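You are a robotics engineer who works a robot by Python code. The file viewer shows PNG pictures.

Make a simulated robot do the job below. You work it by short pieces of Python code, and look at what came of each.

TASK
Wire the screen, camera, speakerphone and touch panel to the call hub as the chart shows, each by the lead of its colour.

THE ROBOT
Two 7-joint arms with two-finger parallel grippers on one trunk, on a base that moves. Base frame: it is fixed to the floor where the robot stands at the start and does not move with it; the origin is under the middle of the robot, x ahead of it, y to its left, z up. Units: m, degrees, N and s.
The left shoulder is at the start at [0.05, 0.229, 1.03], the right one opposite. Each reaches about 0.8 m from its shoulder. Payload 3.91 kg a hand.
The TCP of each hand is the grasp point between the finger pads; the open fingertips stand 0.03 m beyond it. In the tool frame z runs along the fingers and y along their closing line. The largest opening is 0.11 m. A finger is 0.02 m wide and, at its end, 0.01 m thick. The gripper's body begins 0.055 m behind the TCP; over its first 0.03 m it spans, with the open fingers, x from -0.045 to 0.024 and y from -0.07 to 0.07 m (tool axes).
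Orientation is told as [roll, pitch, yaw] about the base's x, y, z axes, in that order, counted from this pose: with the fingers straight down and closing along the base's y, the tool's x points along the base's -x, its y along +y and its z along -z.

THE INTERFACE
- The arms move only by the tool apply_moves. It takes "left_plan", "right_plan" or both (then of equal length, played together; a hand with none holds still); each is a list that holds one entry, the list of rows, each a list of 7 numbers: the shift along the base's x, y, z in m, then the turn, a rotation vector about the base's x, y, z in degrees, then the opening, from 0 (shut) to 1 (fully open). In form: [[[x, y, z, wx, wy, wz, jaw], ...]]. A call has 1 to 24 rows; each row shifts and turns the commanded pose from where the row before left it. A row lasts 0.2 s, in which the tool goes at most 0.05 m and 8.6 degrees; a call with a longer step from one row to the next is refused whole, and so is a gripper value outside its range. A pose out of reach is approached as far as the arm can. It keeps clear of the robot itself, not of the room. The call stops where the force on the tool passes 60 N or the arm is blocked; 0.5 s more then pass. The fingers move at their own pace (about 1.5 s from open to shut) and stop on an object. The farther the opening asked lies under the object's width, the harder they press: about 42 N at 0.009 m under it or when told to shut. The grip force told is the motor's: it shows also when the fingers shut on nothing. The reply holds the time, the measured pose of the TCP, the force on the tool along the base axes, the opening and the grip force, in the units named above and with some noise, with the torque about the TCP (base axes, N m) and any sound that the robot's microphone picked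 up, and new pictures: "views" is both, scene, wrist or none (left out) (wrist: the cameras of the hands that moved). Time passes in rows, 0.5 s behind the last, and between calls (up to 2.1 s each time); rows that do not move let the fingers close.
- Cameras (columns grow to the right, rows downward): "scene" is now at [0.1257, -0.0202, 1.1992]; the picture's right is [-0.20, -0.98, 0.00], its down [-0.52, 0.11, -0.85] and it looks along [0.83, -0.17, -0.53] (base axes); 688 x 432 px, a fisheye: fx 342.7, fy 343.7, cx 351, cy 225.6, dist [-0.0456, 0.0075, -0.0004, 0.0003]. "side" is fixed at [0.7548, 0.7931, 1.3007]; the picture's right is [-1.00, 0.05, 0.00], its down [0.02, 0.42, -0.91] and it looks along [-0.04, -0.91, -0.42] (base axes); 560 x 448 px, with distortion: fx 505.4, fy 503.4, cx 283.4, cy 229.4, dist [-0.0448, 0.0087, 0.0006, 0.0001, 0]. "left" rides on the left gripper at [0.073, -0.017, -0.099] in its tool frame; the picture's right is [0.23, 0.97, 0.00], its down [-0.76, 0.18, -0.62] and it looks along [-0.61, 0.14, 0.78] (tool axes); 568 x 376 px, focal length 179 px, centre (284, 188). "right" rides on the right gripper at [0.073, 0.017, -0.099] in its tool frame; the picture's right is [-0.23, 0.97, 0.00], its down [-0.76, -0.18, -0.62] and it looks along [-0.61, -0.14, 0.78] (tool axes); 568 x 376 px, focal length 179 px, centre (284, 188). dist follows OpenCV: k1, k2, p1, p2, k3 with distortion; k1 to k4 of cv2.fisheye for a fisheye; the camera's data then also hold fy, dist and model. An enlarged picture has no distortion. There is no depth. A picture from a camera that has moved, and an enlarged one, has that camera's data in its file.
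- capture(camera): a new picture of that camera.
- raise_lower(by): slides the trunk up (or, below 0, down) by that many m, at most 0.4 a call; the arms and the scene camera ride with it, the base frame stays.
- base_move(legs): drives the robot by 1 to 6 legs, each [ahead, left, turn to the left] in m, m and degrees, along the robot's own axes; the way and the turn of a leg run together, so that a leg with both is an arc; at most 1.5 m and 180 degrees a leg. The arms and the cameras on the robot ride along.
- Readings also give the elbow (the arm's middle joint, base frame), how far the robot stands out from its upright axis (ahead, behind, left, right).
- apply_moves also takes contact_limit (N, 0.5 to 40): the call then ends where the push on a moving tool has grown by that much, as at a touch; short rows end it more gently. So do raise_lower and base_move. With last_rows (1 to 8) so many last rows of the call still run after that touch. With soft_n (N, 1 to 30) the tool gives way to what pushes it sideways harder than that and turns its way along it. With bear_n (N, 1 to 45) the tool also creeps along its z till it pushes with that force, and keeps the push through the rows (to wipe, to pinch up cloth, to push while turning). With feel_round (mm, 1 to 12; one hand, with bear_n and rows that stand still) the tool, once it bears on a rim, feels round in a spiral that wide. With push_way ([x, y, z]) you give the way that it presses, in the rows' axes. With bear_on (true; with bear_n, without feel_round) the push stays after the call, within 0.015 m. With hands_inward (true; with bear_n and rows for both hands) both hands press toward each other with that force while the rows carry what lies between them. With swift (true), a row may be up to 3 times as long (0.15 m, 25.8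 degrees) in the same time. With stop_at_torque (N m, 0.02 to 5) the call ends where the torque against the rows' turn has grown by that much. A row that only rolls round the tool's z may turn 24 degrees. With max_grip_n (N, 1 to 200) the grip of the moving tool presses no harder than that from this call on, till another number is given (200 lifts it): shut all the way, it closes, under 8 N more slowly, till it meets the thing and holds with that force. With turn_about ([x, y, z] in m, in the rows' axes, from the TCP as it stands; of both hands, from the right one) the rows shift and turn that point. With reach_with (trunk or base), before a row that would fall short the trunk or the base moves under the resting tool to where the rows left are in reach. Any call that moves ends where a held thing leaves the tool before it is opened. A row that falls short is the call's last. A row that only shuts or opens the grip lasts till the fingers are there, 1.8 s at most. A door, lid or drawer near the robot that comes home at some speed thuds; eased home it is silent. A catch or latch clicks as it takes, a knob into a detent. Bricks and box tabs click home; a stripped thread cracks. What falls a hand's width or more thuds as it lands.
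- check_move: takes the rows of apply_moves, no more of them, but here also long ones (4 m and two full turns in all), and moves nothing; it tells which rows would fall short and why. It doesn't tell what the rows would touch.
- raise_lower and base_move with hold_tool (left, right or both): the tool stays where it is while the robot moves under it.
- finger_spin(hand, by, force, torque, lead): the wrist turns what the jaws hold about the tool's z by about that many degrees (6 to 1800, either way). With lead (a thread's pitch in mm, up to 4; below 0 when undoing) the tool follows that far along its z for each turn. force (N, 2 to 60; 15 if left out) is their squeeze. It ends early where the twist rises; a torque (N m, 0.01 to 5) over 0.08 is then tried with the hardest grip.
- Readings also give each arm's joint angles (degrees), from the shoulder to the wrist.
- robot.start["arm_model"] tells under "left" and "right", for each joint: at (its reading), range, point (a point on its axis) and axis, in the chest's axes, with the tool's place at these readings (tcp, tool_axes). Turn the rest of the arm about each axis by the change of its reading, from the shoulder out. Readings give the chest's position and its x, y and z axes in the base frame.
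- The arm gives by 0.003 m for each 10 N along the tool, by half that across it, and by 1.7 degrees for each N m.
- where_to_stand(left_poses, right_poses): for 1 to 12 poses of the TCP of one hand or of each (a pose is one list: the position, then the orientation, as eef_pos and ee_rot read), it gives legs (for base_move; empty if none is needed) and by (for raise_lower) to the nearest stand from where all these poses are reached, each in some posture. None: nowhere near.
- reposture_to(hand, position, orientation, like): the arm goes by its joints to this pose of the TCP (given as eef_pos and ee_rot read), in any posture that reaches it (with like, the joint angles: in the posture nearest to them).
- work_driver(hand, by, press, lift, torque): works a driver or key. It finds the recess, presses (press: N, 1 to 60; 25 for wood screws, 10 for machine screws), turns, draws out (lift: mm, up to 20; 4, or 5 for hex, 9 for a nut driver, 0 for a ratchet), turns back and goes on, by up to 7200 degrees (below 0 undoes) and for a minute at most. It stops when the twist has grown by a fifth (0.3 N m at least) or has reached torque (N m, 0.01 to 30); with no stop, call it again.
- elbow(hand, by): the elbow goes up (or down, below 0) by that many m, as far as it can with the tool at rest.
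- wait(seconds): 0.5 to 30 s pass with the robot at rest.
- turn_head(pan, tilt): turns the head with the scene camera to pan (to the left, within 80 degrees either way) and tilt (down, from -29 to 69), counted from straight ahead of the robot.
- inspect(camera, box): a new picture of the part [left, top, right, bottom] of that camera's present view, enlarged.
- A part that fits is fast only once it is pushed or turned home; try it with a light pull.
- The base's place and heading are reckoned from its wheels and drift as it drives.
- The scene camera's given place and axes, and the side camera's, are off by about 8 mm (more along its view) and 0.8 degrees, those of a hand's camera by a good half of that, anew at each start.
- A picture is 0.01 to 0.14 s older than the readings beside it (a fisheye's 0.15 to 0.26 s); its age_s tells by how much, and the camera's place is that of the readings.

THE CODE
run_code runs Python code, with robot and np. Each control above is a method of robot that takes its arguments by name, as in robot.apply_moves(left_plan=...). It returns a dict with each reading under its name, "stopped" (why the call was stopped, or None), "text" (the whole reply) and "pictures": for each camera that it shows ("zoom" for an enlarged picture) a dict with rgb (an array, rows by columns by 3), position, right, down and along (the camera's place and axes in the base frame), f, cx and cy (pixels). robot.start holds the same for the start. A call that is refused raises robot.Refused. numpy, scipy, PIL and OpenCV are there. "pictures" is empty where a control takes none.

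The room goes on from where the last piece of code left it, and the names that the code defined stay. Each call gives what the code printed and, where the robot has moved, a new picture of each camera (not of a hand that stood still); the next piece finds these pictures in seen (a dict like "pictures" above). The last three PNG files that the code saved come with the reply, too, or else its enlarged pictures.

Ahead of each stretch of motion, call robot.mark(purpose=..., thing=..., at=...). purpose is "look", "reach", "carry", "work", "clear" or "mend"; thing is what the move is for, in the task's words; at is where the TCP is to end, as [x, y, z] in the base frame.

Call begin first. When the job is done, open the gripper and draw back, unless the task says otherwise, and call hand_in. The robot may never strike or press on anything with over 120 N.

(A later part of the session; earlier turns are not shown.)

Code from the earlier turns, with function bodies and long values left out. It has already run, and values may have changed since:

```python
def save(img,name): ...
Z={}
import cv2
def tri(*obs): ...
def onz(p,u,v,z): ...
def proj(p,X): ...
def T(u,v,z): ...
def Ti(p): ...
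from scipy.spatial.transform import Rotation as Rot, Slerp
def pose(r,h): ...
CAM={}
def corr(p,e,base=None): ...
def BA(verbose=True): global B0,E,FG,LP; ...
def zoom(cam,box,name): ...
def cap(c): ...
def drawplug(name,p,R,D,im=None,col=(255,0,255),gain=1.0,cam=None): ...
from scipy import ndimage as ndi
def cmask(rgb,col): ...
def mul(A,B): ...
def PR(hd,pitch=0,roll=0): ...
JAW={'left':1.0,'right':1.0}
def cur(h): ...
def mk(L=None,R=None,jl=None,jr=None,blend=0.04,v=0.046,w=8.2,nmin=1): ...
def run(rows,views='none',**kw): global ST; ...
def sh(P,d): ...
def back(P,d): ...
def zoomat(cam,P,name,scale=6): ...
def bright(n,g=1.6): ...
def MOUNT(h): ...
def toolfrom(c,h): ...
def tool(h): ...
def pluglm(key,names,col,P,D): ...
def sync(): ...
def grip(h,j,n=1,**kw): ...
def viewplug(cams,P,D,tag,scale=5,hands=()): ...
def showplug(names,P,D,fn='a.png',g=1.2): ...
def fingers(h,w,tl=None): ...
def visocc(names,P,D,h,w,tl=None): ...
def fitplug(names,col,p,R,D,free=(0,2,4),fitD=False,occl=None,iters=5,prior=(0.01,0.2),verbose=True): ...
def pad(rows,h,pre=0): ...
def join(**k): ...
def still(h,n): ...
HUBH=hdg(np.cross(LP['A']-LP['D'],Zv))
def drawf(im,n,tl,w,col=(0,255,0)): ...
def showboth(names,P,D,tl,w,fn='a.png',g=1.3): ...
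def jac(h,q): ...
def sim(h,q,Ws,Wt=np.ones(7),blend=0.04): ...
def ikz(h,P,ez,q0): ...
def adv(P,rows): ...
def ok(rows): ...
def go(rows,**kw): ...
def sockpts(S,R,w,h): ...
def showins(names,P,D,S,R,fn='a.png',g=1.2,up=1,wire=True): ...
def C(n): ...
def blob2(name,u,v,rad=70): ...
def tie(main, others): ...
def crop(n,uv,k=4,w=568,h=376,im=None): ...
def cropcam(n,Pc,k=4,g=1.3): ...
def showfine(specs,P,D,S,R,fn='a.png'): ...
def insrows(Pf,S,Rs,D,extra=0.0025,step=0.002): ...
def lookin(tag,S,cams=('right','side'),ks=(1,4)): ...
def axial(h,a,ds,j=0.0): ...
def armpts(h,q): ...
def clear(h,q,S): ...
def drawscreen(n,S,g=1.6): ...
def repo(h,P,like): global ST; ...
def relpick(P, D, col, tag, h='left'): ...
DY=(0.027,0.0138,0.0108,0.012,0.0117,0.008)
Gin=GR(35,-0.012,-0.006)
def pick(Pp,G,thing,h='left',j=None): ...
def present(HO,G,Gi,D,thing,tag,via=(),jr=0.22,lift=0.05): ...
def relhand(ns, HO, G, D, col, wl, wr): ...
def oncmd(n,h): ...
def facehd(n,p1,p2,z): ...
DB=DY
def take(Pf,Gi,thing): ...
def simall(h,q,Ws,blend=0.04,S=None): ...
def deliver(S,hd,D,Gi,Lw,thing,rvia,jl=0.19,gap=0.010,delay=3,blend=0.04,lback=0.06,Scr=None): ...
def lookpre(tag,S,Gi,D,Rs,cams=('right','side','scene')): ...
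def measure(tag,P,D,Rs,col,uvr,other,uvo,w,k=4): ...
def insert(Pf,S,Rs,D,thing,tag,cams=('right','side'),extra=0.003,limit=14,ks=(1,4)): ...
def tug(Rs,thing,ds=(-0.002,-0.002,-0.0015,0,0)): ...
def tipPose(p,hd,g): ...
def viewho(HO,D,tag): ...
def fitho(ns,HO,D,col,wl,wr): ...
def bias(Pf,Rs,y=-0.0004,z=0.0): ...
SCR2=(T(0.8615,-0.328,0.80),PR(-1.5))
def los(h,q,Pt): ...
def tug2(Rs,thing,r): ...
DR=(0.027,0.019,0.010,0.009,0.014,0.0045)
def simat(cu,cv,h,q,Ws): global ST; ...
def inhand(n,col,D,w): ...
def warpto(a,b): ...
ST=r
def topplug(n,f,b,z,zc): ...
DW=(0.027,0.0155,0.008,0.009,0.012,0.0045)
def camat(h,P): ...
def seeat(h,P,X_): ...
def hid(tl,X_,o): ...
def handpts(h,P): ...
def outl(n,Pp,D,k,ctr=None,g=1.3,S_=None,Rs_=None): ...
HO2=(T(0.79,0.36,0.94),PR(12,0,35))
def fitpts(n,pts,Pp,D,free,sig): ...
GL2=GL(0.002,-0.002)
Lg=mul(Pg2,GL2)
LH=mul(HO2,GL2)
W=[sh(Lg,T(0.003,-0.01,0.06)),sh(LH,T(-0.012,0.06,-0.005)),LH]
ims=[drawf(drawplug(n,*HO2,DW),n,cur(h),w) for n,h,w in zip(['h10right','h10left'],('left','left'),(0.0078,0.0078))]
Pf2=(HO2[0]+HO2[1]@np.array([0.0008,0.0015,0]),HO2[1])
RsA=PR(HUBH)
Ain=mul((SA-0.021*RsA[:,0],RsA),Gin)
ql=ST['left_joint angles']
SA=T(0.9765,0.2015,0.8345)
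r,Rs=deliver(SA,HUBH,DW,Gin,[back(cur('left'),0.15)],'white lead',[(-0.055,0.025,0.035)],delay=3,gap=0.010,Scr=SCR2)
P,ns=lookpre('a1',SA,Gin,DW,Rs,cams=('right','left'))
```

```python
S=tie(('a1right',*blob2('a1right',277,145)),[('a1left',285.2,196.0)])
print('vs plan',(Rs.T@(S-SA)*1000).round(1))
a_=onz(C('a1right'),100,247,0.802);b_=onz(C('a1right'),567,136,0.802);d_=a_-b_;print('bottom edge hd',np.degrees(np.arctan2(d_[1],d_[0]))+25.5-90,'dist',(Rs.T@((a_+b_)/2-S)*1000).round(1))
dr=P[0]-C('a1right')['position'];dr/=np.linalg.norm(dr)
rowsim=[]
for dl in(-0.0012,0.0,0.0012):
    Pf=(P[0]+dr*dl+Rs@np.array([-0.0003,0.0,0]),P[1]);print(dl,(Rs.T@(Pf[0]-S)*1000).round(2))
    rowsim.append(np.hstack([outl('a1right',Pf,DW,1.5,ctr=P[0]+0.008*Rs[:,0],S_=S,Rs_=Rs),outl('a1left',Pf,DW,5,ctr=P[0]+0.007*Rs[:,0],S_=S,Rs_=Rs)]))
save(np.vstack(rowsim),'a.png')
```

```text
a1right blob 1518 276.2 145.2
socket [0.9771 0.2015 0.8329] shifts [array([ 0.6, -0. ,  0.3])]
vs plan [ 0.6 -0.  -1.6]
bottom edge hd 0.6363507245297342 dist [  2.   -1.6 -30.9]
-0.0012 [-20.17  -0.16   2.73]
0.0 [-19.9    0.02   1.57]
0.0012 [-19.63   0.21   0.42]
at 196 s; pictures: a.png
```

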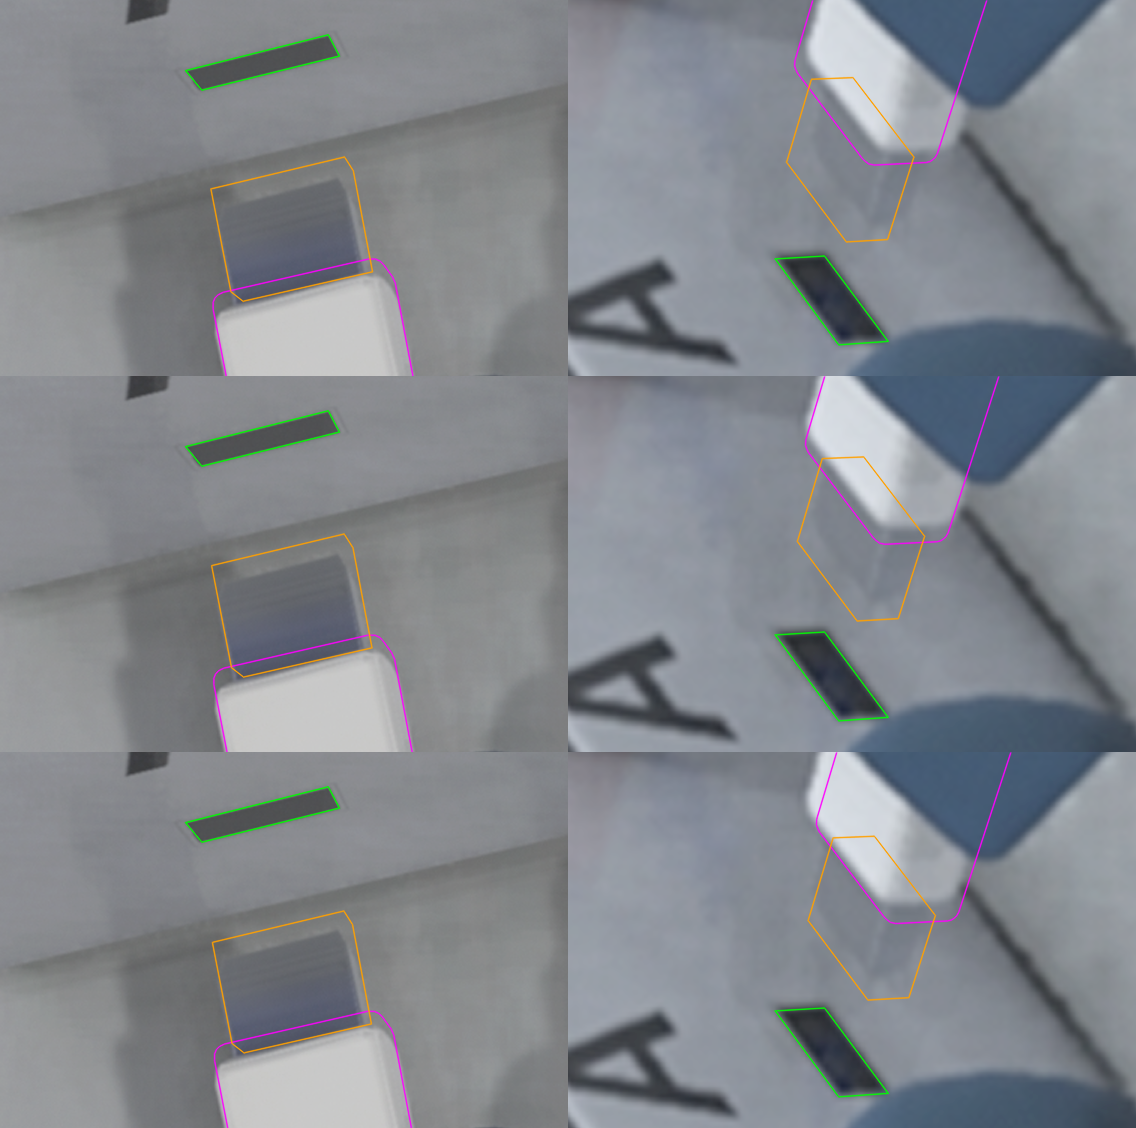

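```python
rowsim=[]
for dl in(-0.0008,0.0,0.0008):
    Pf=(P[0]+dr*dl+Rs@np.array([-0.0019,0.0001,0]),P[1]);print(dl,(Rs.T@(Pf[0]-S)*1000).round(2))
    rowsim.append(np.hstack([outl('a1right',Pf,DW,1.5,ctr=P[0]+0.006*Rs[:,0],S_=S,Rs_=Rs),outl('a1left',Pf,DW,5,ctr=P[0]+0.005*Rs[:,0],S_=S,Rs_=Rs)]))
save(np.vstack(rowsim),'a.png')
```

```text
-0.0008 [-21.68   0.     2.34]
0.0 [-21.5    0.12   1.57]
0.0008 [-21.32   0.25   0.81]
at 196 s; pictures: a.png
```

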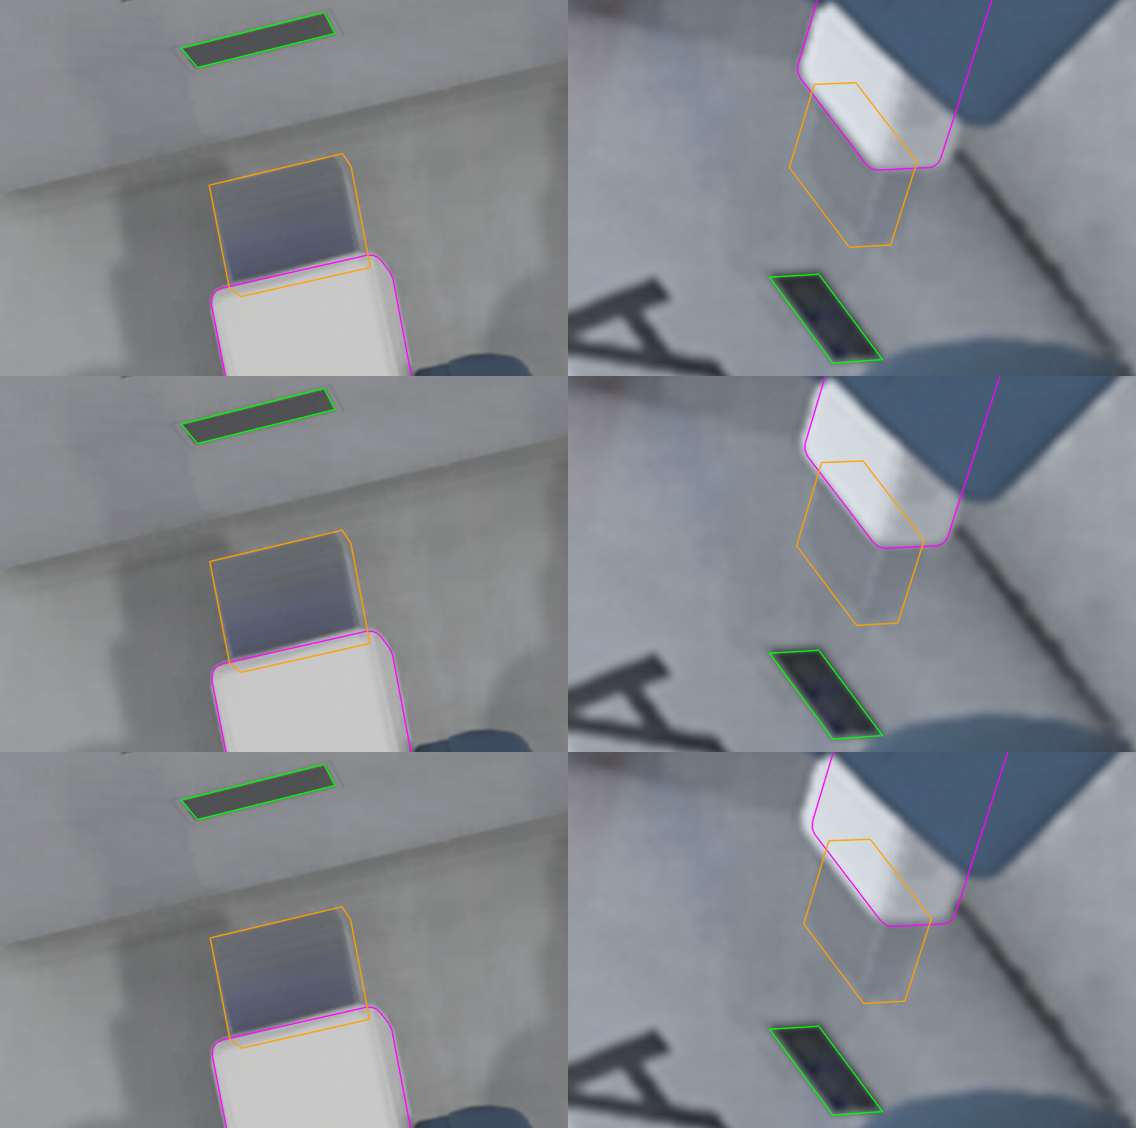

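```python
Pf=(P[0]+Rs@np.array([-0.0019,0.0001,0]),P[1])
r=insert(Pf,S,Rs,DW,'white lead','a2',extra=0.0035)
lookin('a2',S,cams=('right','left'),ks=(1,3))
```

```text
right [0.9419 0.2006 0.8522] F [-9.9 -0.8  1.3] w 0.015 g 41.9 q [  85.   30. -106.   81. -125.   53.   68.] elb [ 0.64 -0.02  1.1 ]  err [-3.2 -0.3  0.7] mm [0.1 0.3 0. ] deg
t 198.5 stopped: None ["right joints allow a turn about the tool's z of: [140.0, -260.0]", 'heard: snap']
moved [21.8 -0.4 -0.9] F [-9.9 -0.7  1.3] [0.06, 0.12, -0.06]
cell 568 376
at 198 s; pictures: scene, right, side, a.png
```

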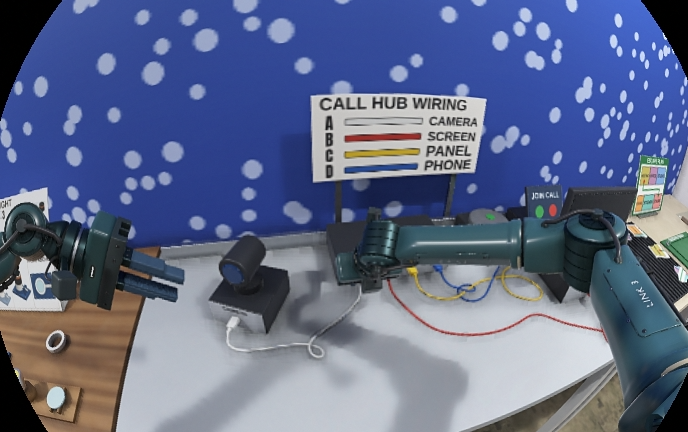

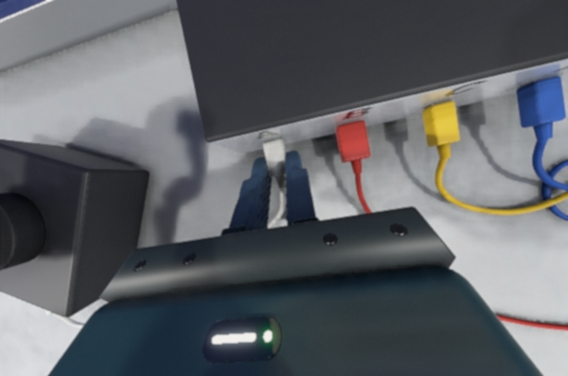

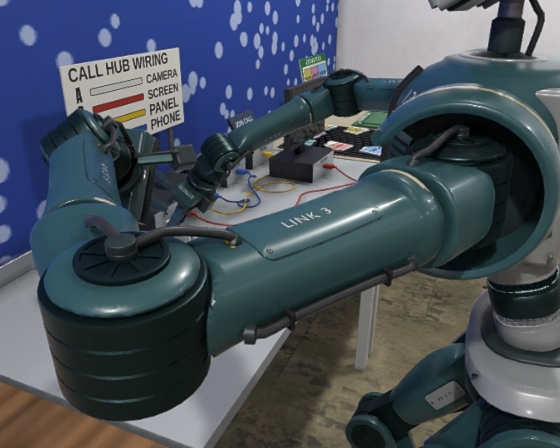

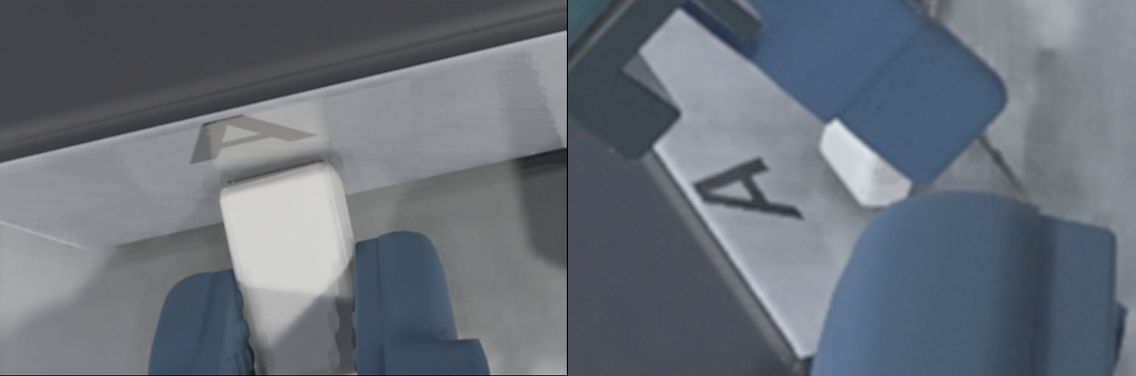

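```python
r=tug(Rs,'white lead',(-0.002,-0.002,-0.0009,0,0))
lookin('a3',S,cams=('right','left'),ks=(1,3))
qr=ST['right_joint angles']
R0=cur('right')
for off in[(-0.17,0.0,0.17),(-0.2,-0.03,0.2),(-0.16,0.06,0.18)]:
    q=simall('right',qr,[back(R0,0.07),sh(R0,T(*off))],0.04,SCR2);print([Ti(x).round(2) for x in armpts('right',q)])
```

```text
right [0.9417 0.2005 0.8519] F [2.7 1.7 0.3] w 0.015 g 42.1 q [  85.   31. -106.   82. -126.   53.   69.] elb [ 0.64 -0.01  1.1 ]  err [ 1.5 -0.3  0.4] mm [0.2 0.  0.2] deg
t 199.5 stopped: None ["right joints allow a turn about the tool's z of: [140.0, -260.0]"]
pull F [2.7 1.7 0.3]
cell 568 376
right end q [ 106.   48.  -98.  128. -114.   81.   82.] margin 16 j6min 53 screen clearance 0.211 elbow [ 0.59 -0.09  1.19]
[array([0.37, 0.12, 1.13]), array([ 0.59, -0.09,  1.19]), array([0.66, 0.2 , 1.18]), array([0.77, 0.2 , 1.02])]
right end q [ 111.   56.  -95.  134. -108.   83.   79.] margin 10 j6min 53 screen clearance 0.211 elbow [ 0.55 -0.12  1.2 ]
[array([0.37, 0.12, 1.13]), array([ 0.55, -0.12,  1.2 ]), array([0.63, 0.17, 1.21]), array([0.74, 0.17, 1.05])]
right end q [ 105.   35.  -96.  121. -113.   84.   87.] margin 23 j6min 53 screen clearance 0.211 elbow [ 0.63 -0.04  1.2 ]
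[array([0.37, 0.12, 1.13]), array([ 0.63, -0.04,  1.2 ]), array([0.67, 0.26, 1.19]), array([0.78, 0.26, 1.03])]
at 200 s; pictures: scene, side, a.png
```

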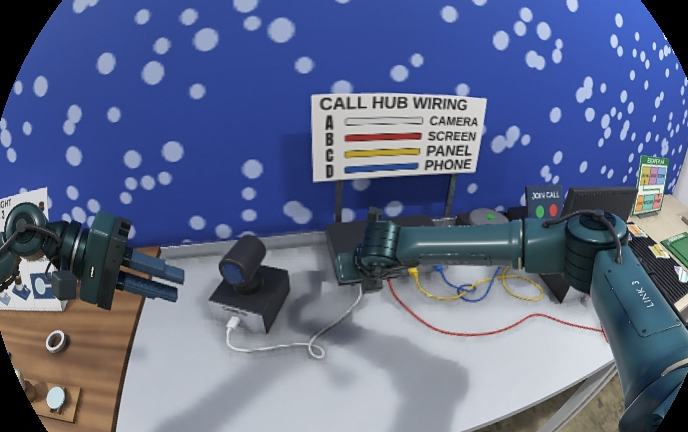

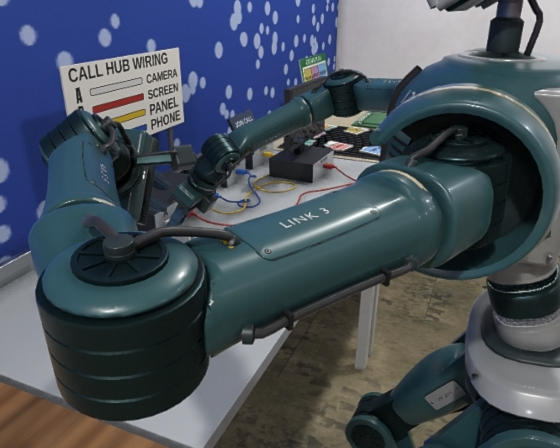

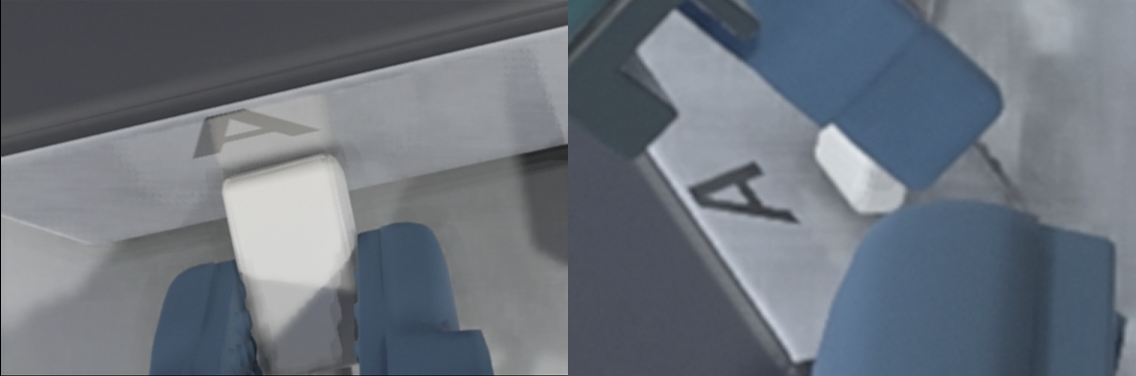

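```python
Rend=sh(R0,T(-0.17,0.0,0.17))
j0=JAW['right'];JAW['right']=0.235
b=mk(None,[back(R0,0.07),Rend],blend=0.04)['right'];JAW['right']=j0
for row in b[3:]: row[6]=0.8
assert ok({'right':b})
robot.mark(purpose='clear',thing='white lead',at=list(Rend[0]))
grip('right',0.235)
r=run({'right':b})
print(r['right_width'],r['left_width'],r['left_force'],r['right_force'])
```

```text
Traceback (most recent call last):
  File "code20", line 56, in run
    brief(r,list(rows));return r
    ~~~~~^^^^^^^^^^^^^^
  File "code20", line 39, in brief
    p,R=pose(r,h);e=' err %s mm %s deg'%((Ti(p-CMD[h][0])*1000).round(1),np.degrees(Ti(Rot.from_matrix(R@CMD[h][1].T).as_rotvec())).round(1))
        ~~~~^^^^^
  File "code14", line 13, in pose
    def pose(r,h): return np.array(r[h+'_eef_pos']),rpy2R(r[h+'_ee_rot'])
                                                    ~~~~~^^^^^^^^^^^^^^^^
  File "code7", line 6, in rpy2R
    def rpy2R(e): return Rot.from_euler('xyz',e,degrees=True).as_matrix()@R0
                         ~~~~~~~~~~~~~~~~~~~~~~~~~~~~~~~~~~~~~~~~~~~~~~~~^~~
ValueError: setting an array element with a sequence. The requested array has an inhomogeneous shape after 2 dimensions. The detected shape was (2, 3) + inhomogeneous part.
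at 200 s; pictures: scene, right, side
```

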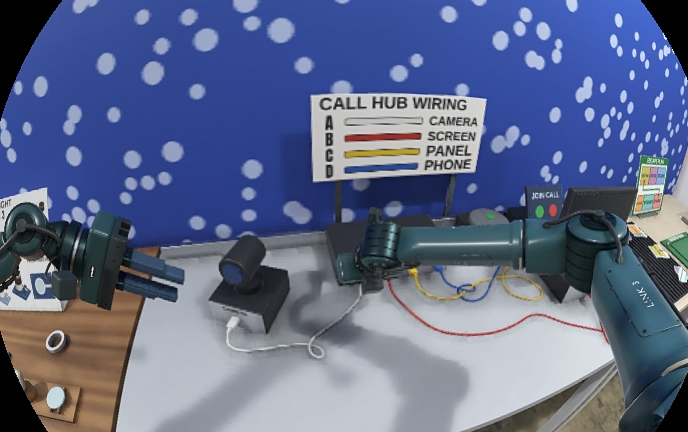

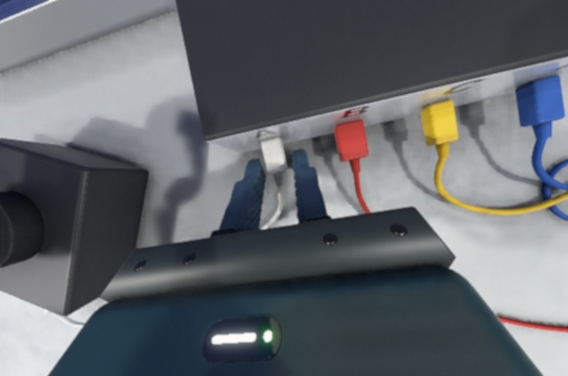

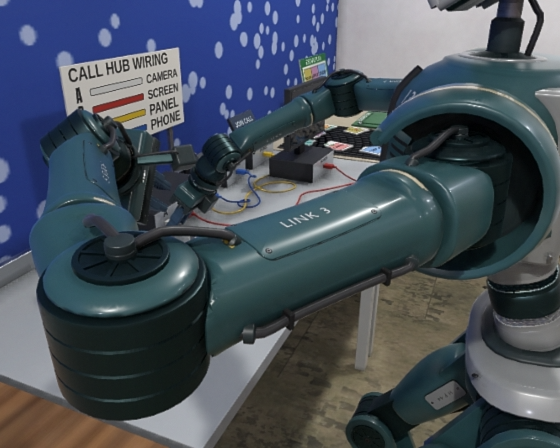

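```python
R0=np.diag([-1.0,1.0,-1.0])
print(np.degrees(Rot.from_matrix(pose(ST,'right')[1]@cur('right')[1].T).as_rotvec()).round(2),ST['right_width'])
robot.mark(purpose='clear',thing='white lead',at=list(Rend[0]))
r=run({'right':b})
print(r['right_width'],r['left_width'],r['left_force'],r['right_force'])
```

```text
[ 0.22 -0.1   0.16] 0.026
right [0.7728 0.2004 1.0226] F [ 0.3  0.3 -0.3] w 0.0881 g 0.0 q [ 106.   48.  -98.  127. -114.   81.   82.] elb [ 0.58 -0.09  1.19]  err [ 2.6 -0.4  1.1] mm [ 0.2  0.  -0. ] deg
t 202.5 stopped: None ["right joints allow a turn about the tool's z of: [110.0, -270.0]"]
0.0881 0.0204 [-0.3, 0.6, -0.4] [0.4, 0.1, -0.3]
at 203 s; pictures: scene, right, side
```

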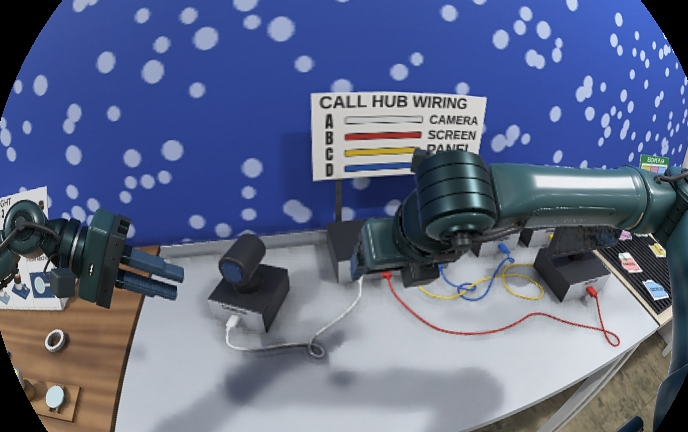

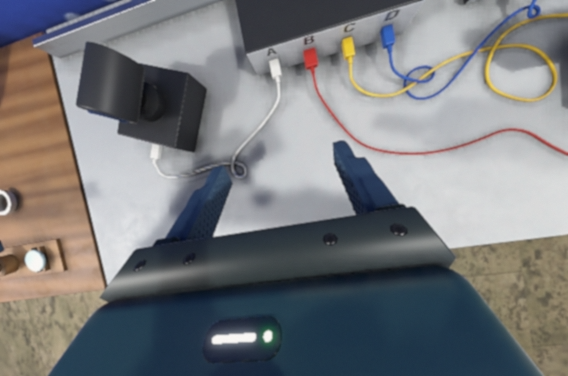

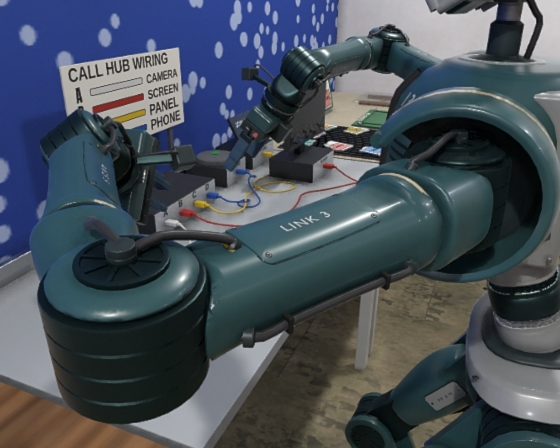

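```python
zoom('right',[255,5,415,111],'f1');zoom('scene',[205,295,265,345],'f2');zoom('scene',[480,215,570,285],'f3');zoom('scene',[555,265,625,315],'f4');zoom('side',[215,130,308,204],'f5');zoom('side',[155,175,248,249],'f6')
def rs(n): 
    im=Z[n]['rgb'];s=min(568/im.shape[1],400/im.shape[0]);im=cv2.resize(im,None,fx=s,fy=s);o=np.zeros((400,568,3),np.uint8);o[:im.shape[0],:im.shape[1]]=im;return o
save(np.vstack([np.hstack([rs('f1'),rs('f2')]),np.hstack([rs('f3'),rs('f4')]),np.hstack([rs('f5'),rs('f6')])]),'a.png')
s0=robot.start['pictures']['side']['rgb'];s1=robot.capture(camera='side')['pictures']['side']['rgb']
save(np.vstack([cv2.resize(s[50:300,40:400],None,fx=2.6,fy=2.6) for s in(s0,s1)]),'b.png')
```

```text
at 203 s; pictures: a.png, b.png
```

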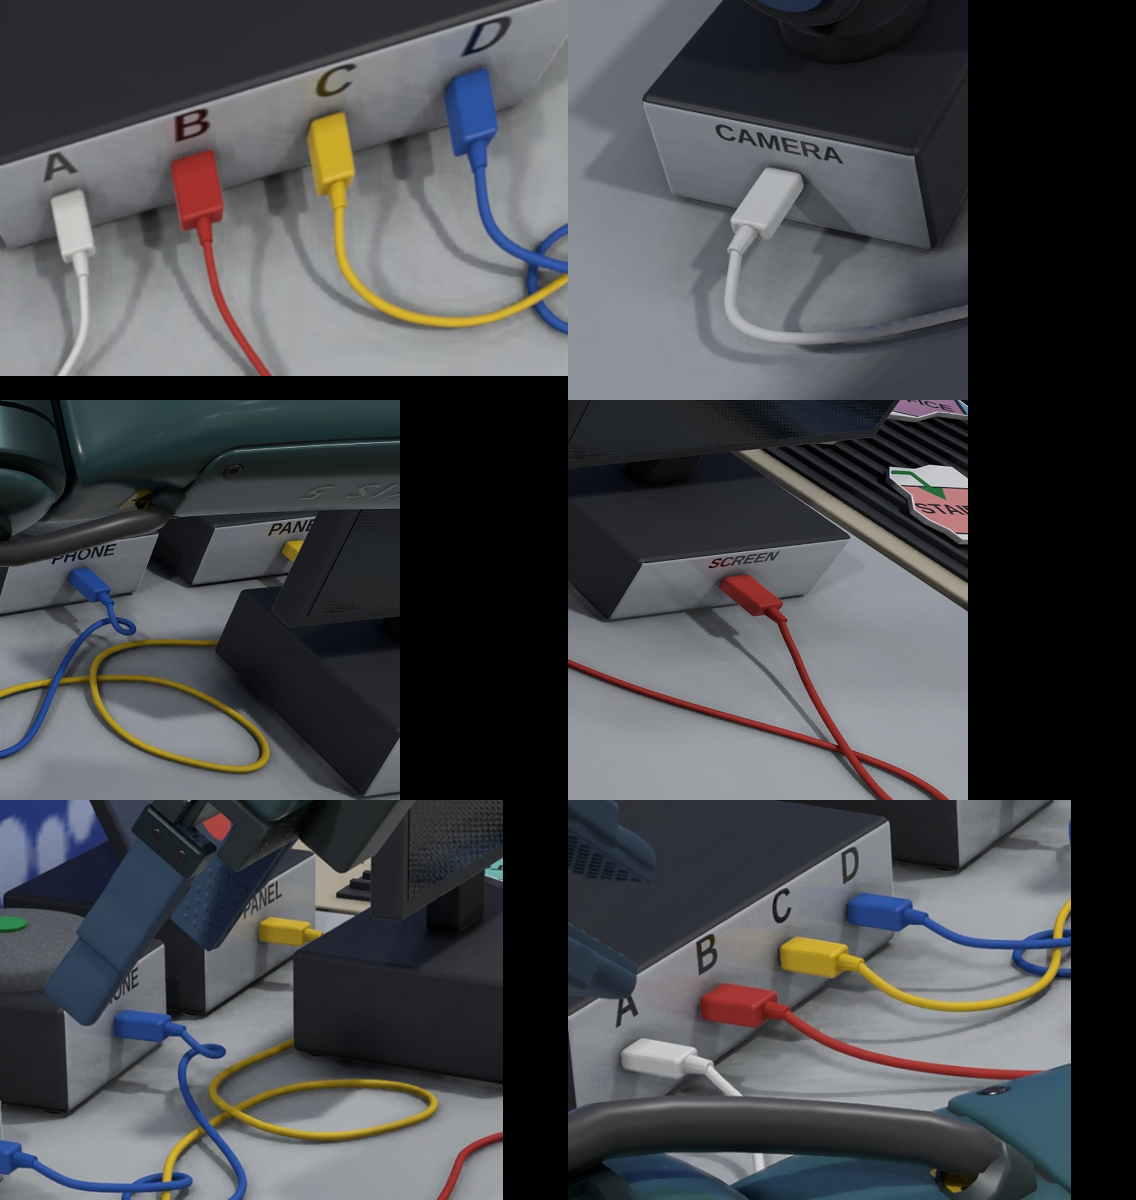

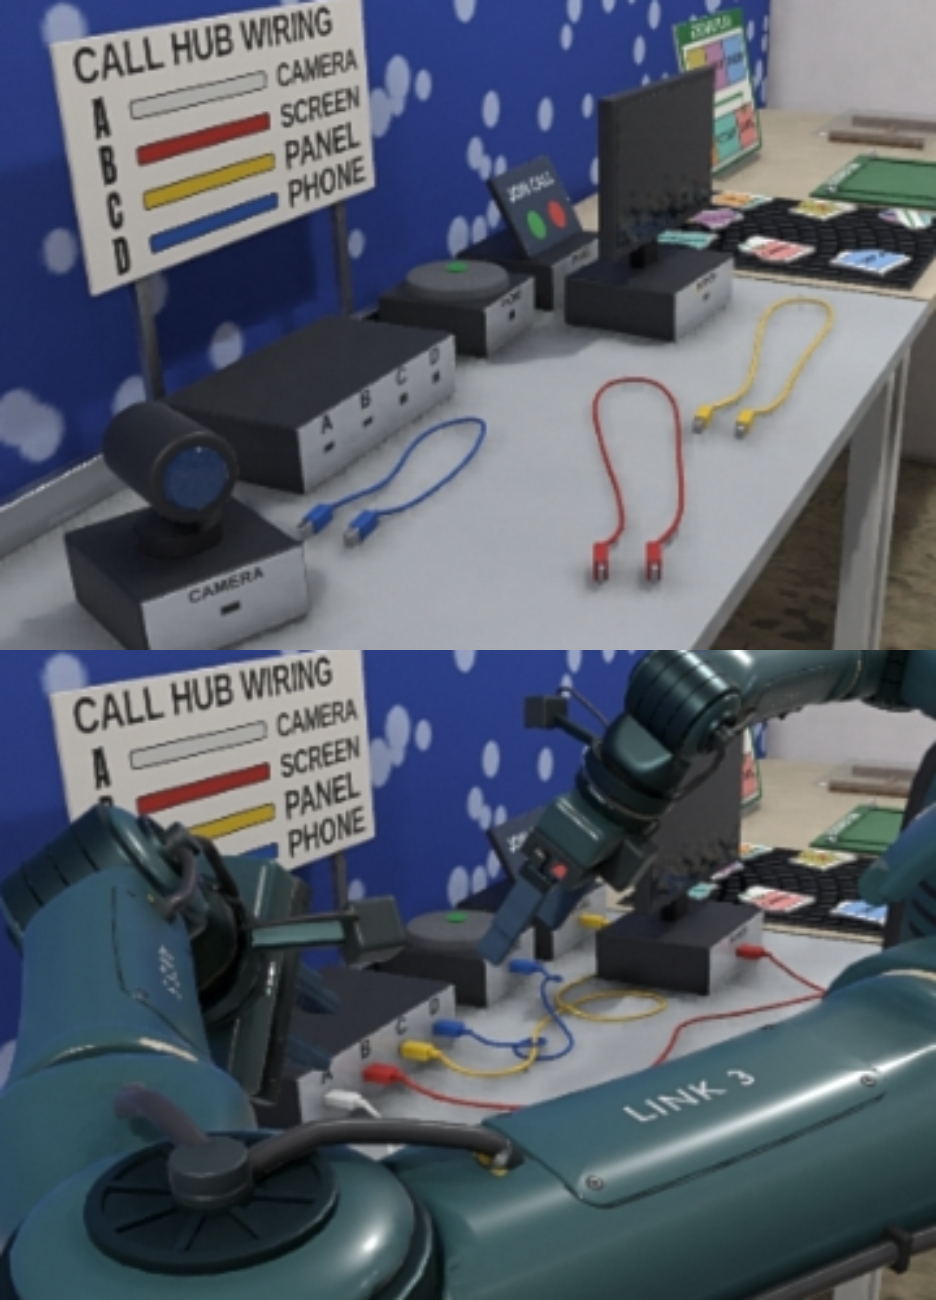

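```python
c0=corr(robot.start['pictures']['side'],E['side']);c1=cap('side')
for (a,b) in[((676,342),(709,995-650)),((566,322),(597,975-650))]:
    p0=onz(c0,40+a[0]/2.6,50+a[1]/2.6,0.802);p1=onz(c1,40+b[0]/2.6,50+b[1]/2.6,0.802);print(Ti(p0),Ti(p1),np.linalg.norm(p1-p0).round(3))
zoom('right',[305,15,400,78],'g1');zoom('side',[170,170,263,244],'g2')
save(cv2.resize(Z['g1']['rgb'],None,fx=2,fy=2,interpolation=cv2.INTER_CUBIC),'a.png');save(cv2.resize(Z['g2']['rgb'][60:300,0:320],None,fx=3.4,fy=3.4,interpolation=cv2.INTER_CUBIC),'b.png')
```

```text
[ 0.8338 -0.2447  0.802 ] [ 0.7972 -0.2507  0.802 ] 0.037
[ 0.9745 -0.2562  0.802 ] [ 0.9375 -0.2613  0.802 ] 0.037
at 203 s; pictures: a.png, b.png
```

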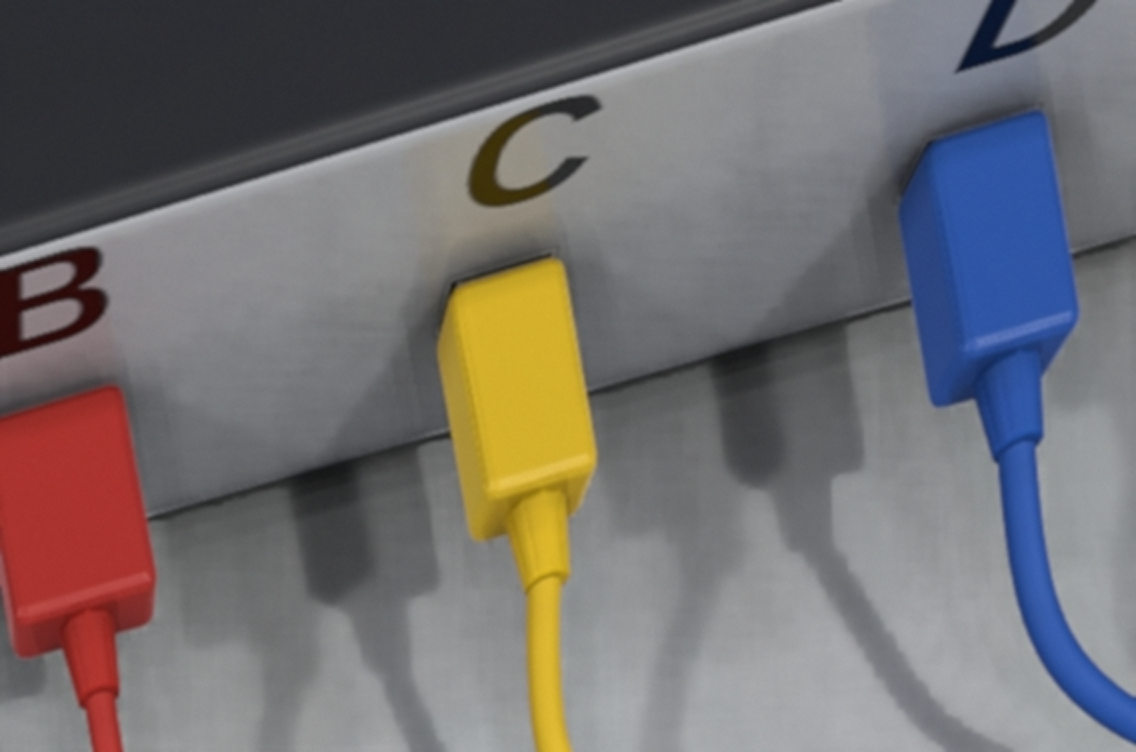

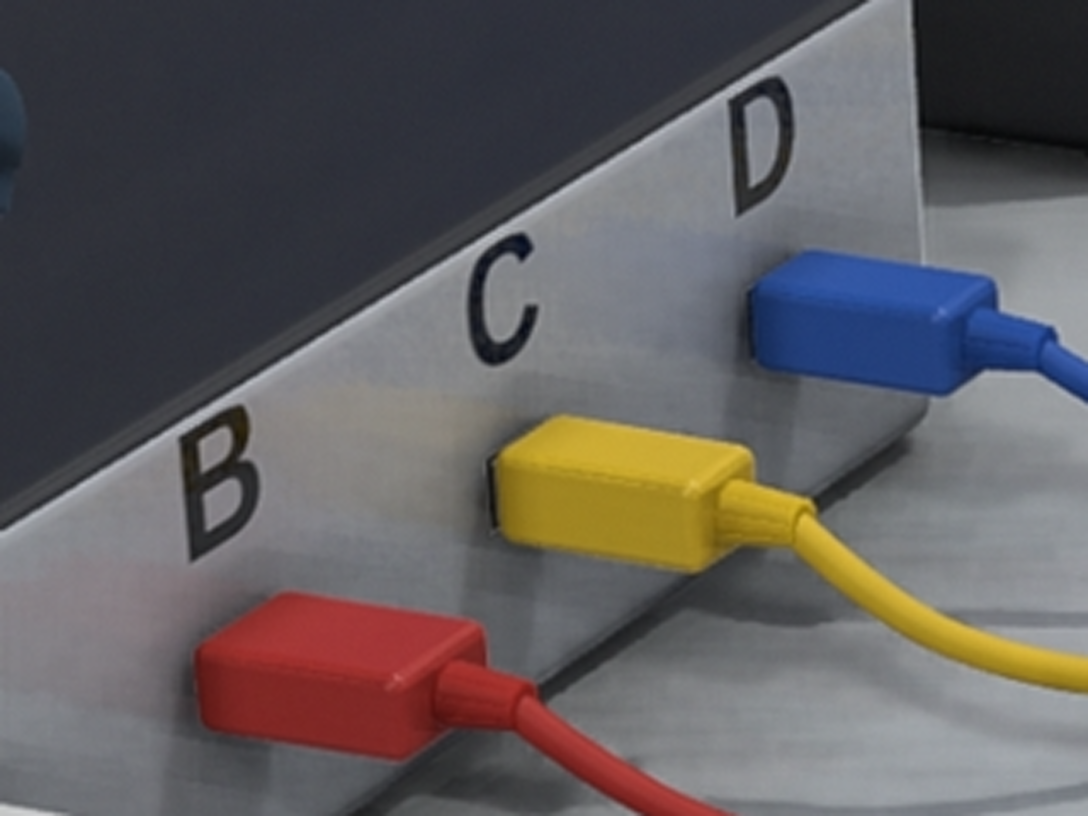

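```python
print([k for k in Z if k in CAM])
zoom('side',[225,120,318,194],'g3')
c=C('g3');im=Z['g3']['rgb']
A_=cv2.resize(Z['g2']['rgb'][165:245,125:245],None,fx=5,fy=5,interpolation=cv2.INTER_CUBIC)
B_=cv2.resize(im[165:245,205:325],None,fx=5,fy=5,interpolation=cv2.INTER_CUBIC)
save(np.hstack([A_,B_]),'a.png')
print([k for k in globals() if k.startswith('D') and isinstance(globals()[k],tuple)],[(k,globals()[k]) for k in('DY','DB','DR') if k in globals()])
```

```text
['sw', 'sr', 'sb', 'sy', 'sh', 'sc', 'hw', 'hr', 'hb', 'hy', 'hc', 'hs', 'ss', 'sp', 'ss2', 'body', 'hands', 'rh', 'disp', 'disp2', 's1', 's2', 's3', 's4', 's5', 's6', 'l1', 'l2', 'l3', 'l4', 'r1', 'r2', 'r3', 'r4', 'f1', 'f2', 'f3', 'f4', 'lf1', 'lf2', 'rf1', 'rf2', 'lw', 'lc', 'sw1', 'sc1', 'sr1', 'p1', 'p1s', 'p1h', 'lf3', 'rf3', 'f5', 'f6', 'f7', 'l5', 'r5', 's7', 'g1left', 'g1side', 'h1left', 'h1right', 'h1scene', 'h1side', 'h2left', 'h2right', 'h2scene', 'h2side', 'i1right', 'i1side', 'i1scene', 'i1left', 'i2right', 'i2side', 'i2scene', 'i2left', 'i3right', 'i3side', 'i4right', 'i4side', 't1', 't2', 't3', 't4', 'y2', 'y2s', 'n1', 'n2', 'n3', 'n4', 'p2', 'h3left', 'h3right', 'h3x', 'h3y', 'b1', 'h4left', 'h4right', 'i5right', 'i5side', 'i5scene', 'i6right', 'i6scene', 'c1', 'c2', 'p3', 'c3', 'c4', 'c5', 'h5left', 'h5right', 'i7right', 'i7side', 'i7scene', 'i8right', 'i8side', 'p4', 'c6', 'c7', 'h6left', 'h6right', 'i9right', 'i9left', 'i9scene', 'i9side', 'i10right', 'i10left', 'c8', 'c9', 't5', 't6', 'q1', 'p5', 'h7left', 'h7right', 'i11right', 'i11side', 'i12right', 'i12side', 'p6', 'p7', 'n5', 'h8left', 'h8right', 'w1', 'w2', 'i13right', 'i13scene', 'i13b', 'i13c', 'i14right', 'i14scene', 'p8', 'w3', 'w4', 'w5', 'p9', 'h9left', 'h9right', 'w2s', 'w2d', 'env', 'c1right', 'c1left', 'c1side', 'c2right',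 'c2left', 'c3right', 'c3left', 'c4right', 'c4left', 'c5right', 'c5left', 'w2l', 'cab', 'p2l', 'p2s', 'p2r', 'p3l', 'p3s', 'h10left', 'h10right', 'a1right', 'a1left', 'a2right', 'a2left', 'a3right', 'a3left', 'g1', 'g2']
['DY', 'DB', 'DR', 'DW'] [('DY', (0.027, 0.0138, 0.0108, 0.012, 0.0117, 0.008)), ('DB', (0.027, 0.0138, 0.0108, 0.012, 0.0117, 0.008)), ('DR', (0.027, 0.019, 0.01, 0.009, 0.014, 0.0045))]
at 203 s; pictures: a.png
```

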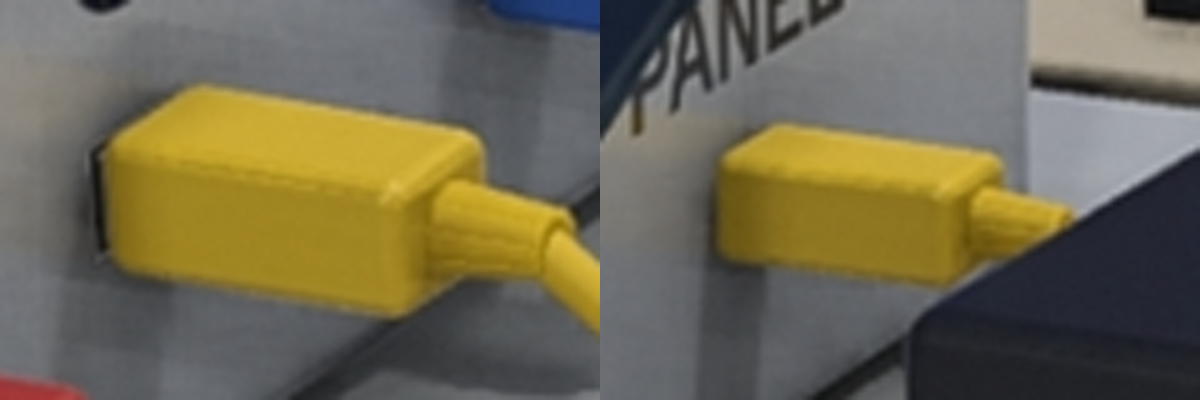

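```python
ims=[]
for n in['i3side','i4side','i7side','i8side','i11side','i12side','g2']:
    c=Z[n];uv=None
    cc=corr(c,E['side']) if True else None
    m=cmask(c['rgb'],'y');lab,k=ndi.label(ndi.binary_opening(m,np.ones((13,13))))
    if k==0: print(n,'none');continue
    sz=ndi.sum(m,lab,range(1,k+1));ys,xs=np.nonzero(lab==1+np.argmax(sz));x0=xs.min();y0=int(ys[xs<x0+4].mean());print(n,round(c['f']),x0,y0)
    im=cv2.warpAffine(c['rgb'],np.array([[6,0,100-6*x0],[0,6,160-6*y0]],float),(380,320),flags=cv2.INTER_CUBIC);cv2.putText(im,n,(5,20),0,0.7,(255,255,255),2);ims.append(im)
while len(ims)%3: ims.append(np.zeros_like(ims[0]))
save(np.vstack([np.hstack(ims[i:i+3]) for i in range(0,len(ims),3)]),'a.png')
save(np.hstack([Z['i3right']['rgb'],Z['i4right']['rgb']]),'b.png')
```

```text
i3side none
i4side 2978 279 227
i7side 2978 188 271
i8side 3018 202 275
i11side 2978 347 168
i12side 3018 422 180
g2 3018 147 203
at 203 s; pictures: a.png, b.png
```

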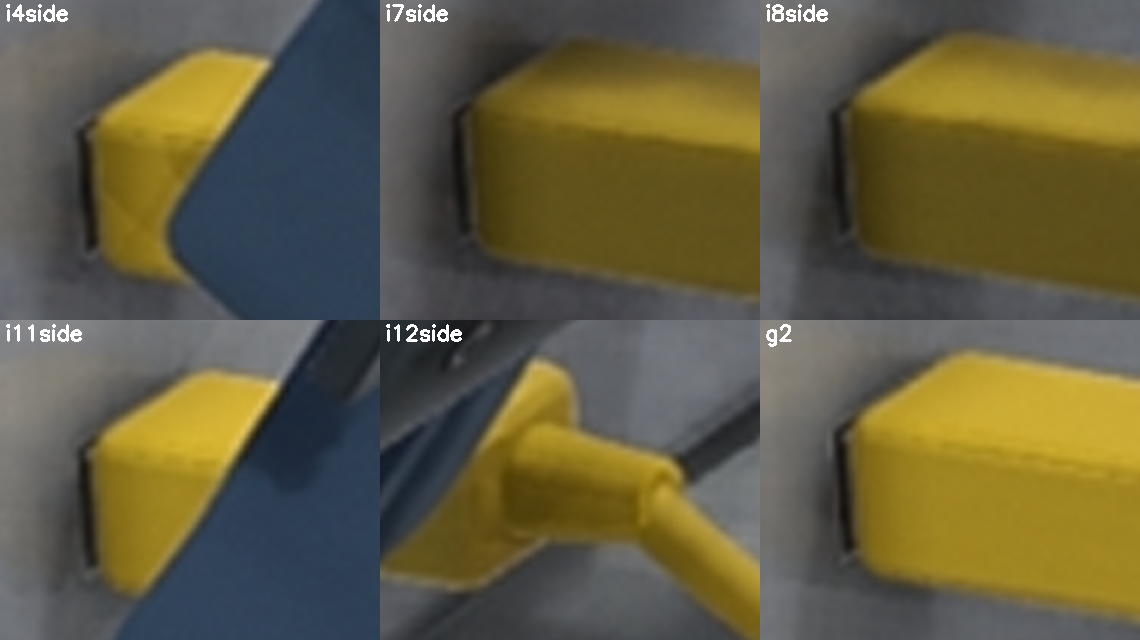

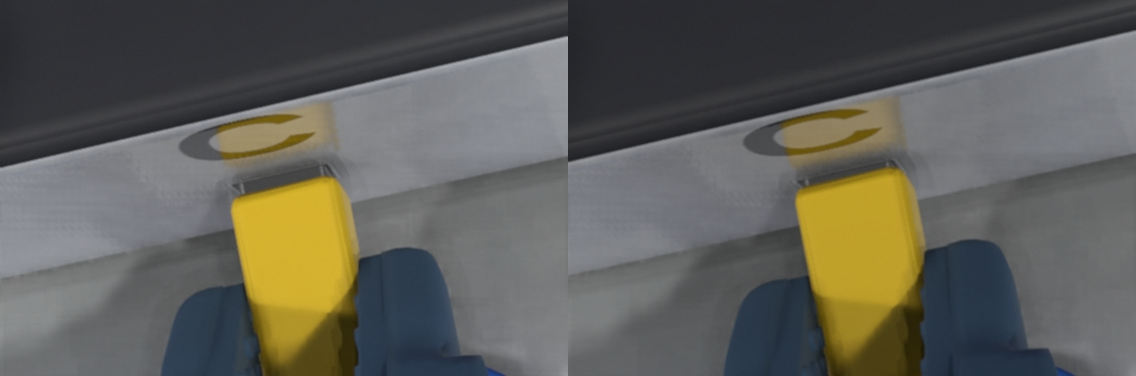

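```python
ims=[]
for n in['i4right','i6right','i8right','i10right','i12right','i14right']:
    im=Z[n]['rgb'];H,W_=im.shape[:2];im=cv2.resize(im[H//2-60:H//2+40,W_//2-90:W_//2+100],None,fx=3,fy=3,interpolation=cv2.INTER_CUBIC);cv2.putText(im,n,(5,20),0,0.7,(255,255,255),2);ims.append(im)
save(np.vstack([np.hstack(ims[i:i+2]) for i in range(0,6,2)]),'a.png')
zoom('right',[262,10,412,109],'g4');oncmd('g4','right')
out={}
for nm,col,D_,dv in(('B','r',DR,-0.05),('C','y',DY,-0.10),('D','b',DB,-0.15)):
    p0=S+Rs@np.array([0,dv,0])
    p,R,_=fitplug(['g4'],col,p0,Rs,D_,free=(0,1,5),prior=(0.005,0.03),iters=6);out[nm]=(p,R,D_);print(nm,(Rs.T@(p-S)*1000).round(2))
im=Z['g4']['rgb'].copy()
for p,R,D_ in out.values(): im=drawplug('g4',p,R,D_,im=im)
save(cv2.resize(im,None,fx=2,fy=2),'b.png')
```

```text
fit median mm 0.11 n [66] d [-1.97 -7.88  0.  ] [0.   0.   0.29] 
B [ -1.97 -57.88   0.  ]
fit median mm 11.99 n [60] d [-4.8  -1.84  0.  ] [0.   0.   0.23] 
C [  -4.8  -101.84   -0.  ]
fit median mm 0.25 n [63] d [ -2.49 -27.65   0.  ] [0.   0.   0.44] 
D [  -2.49 -177.65   -0.  ]
at 203 s; pictures: a.png, b.png
```

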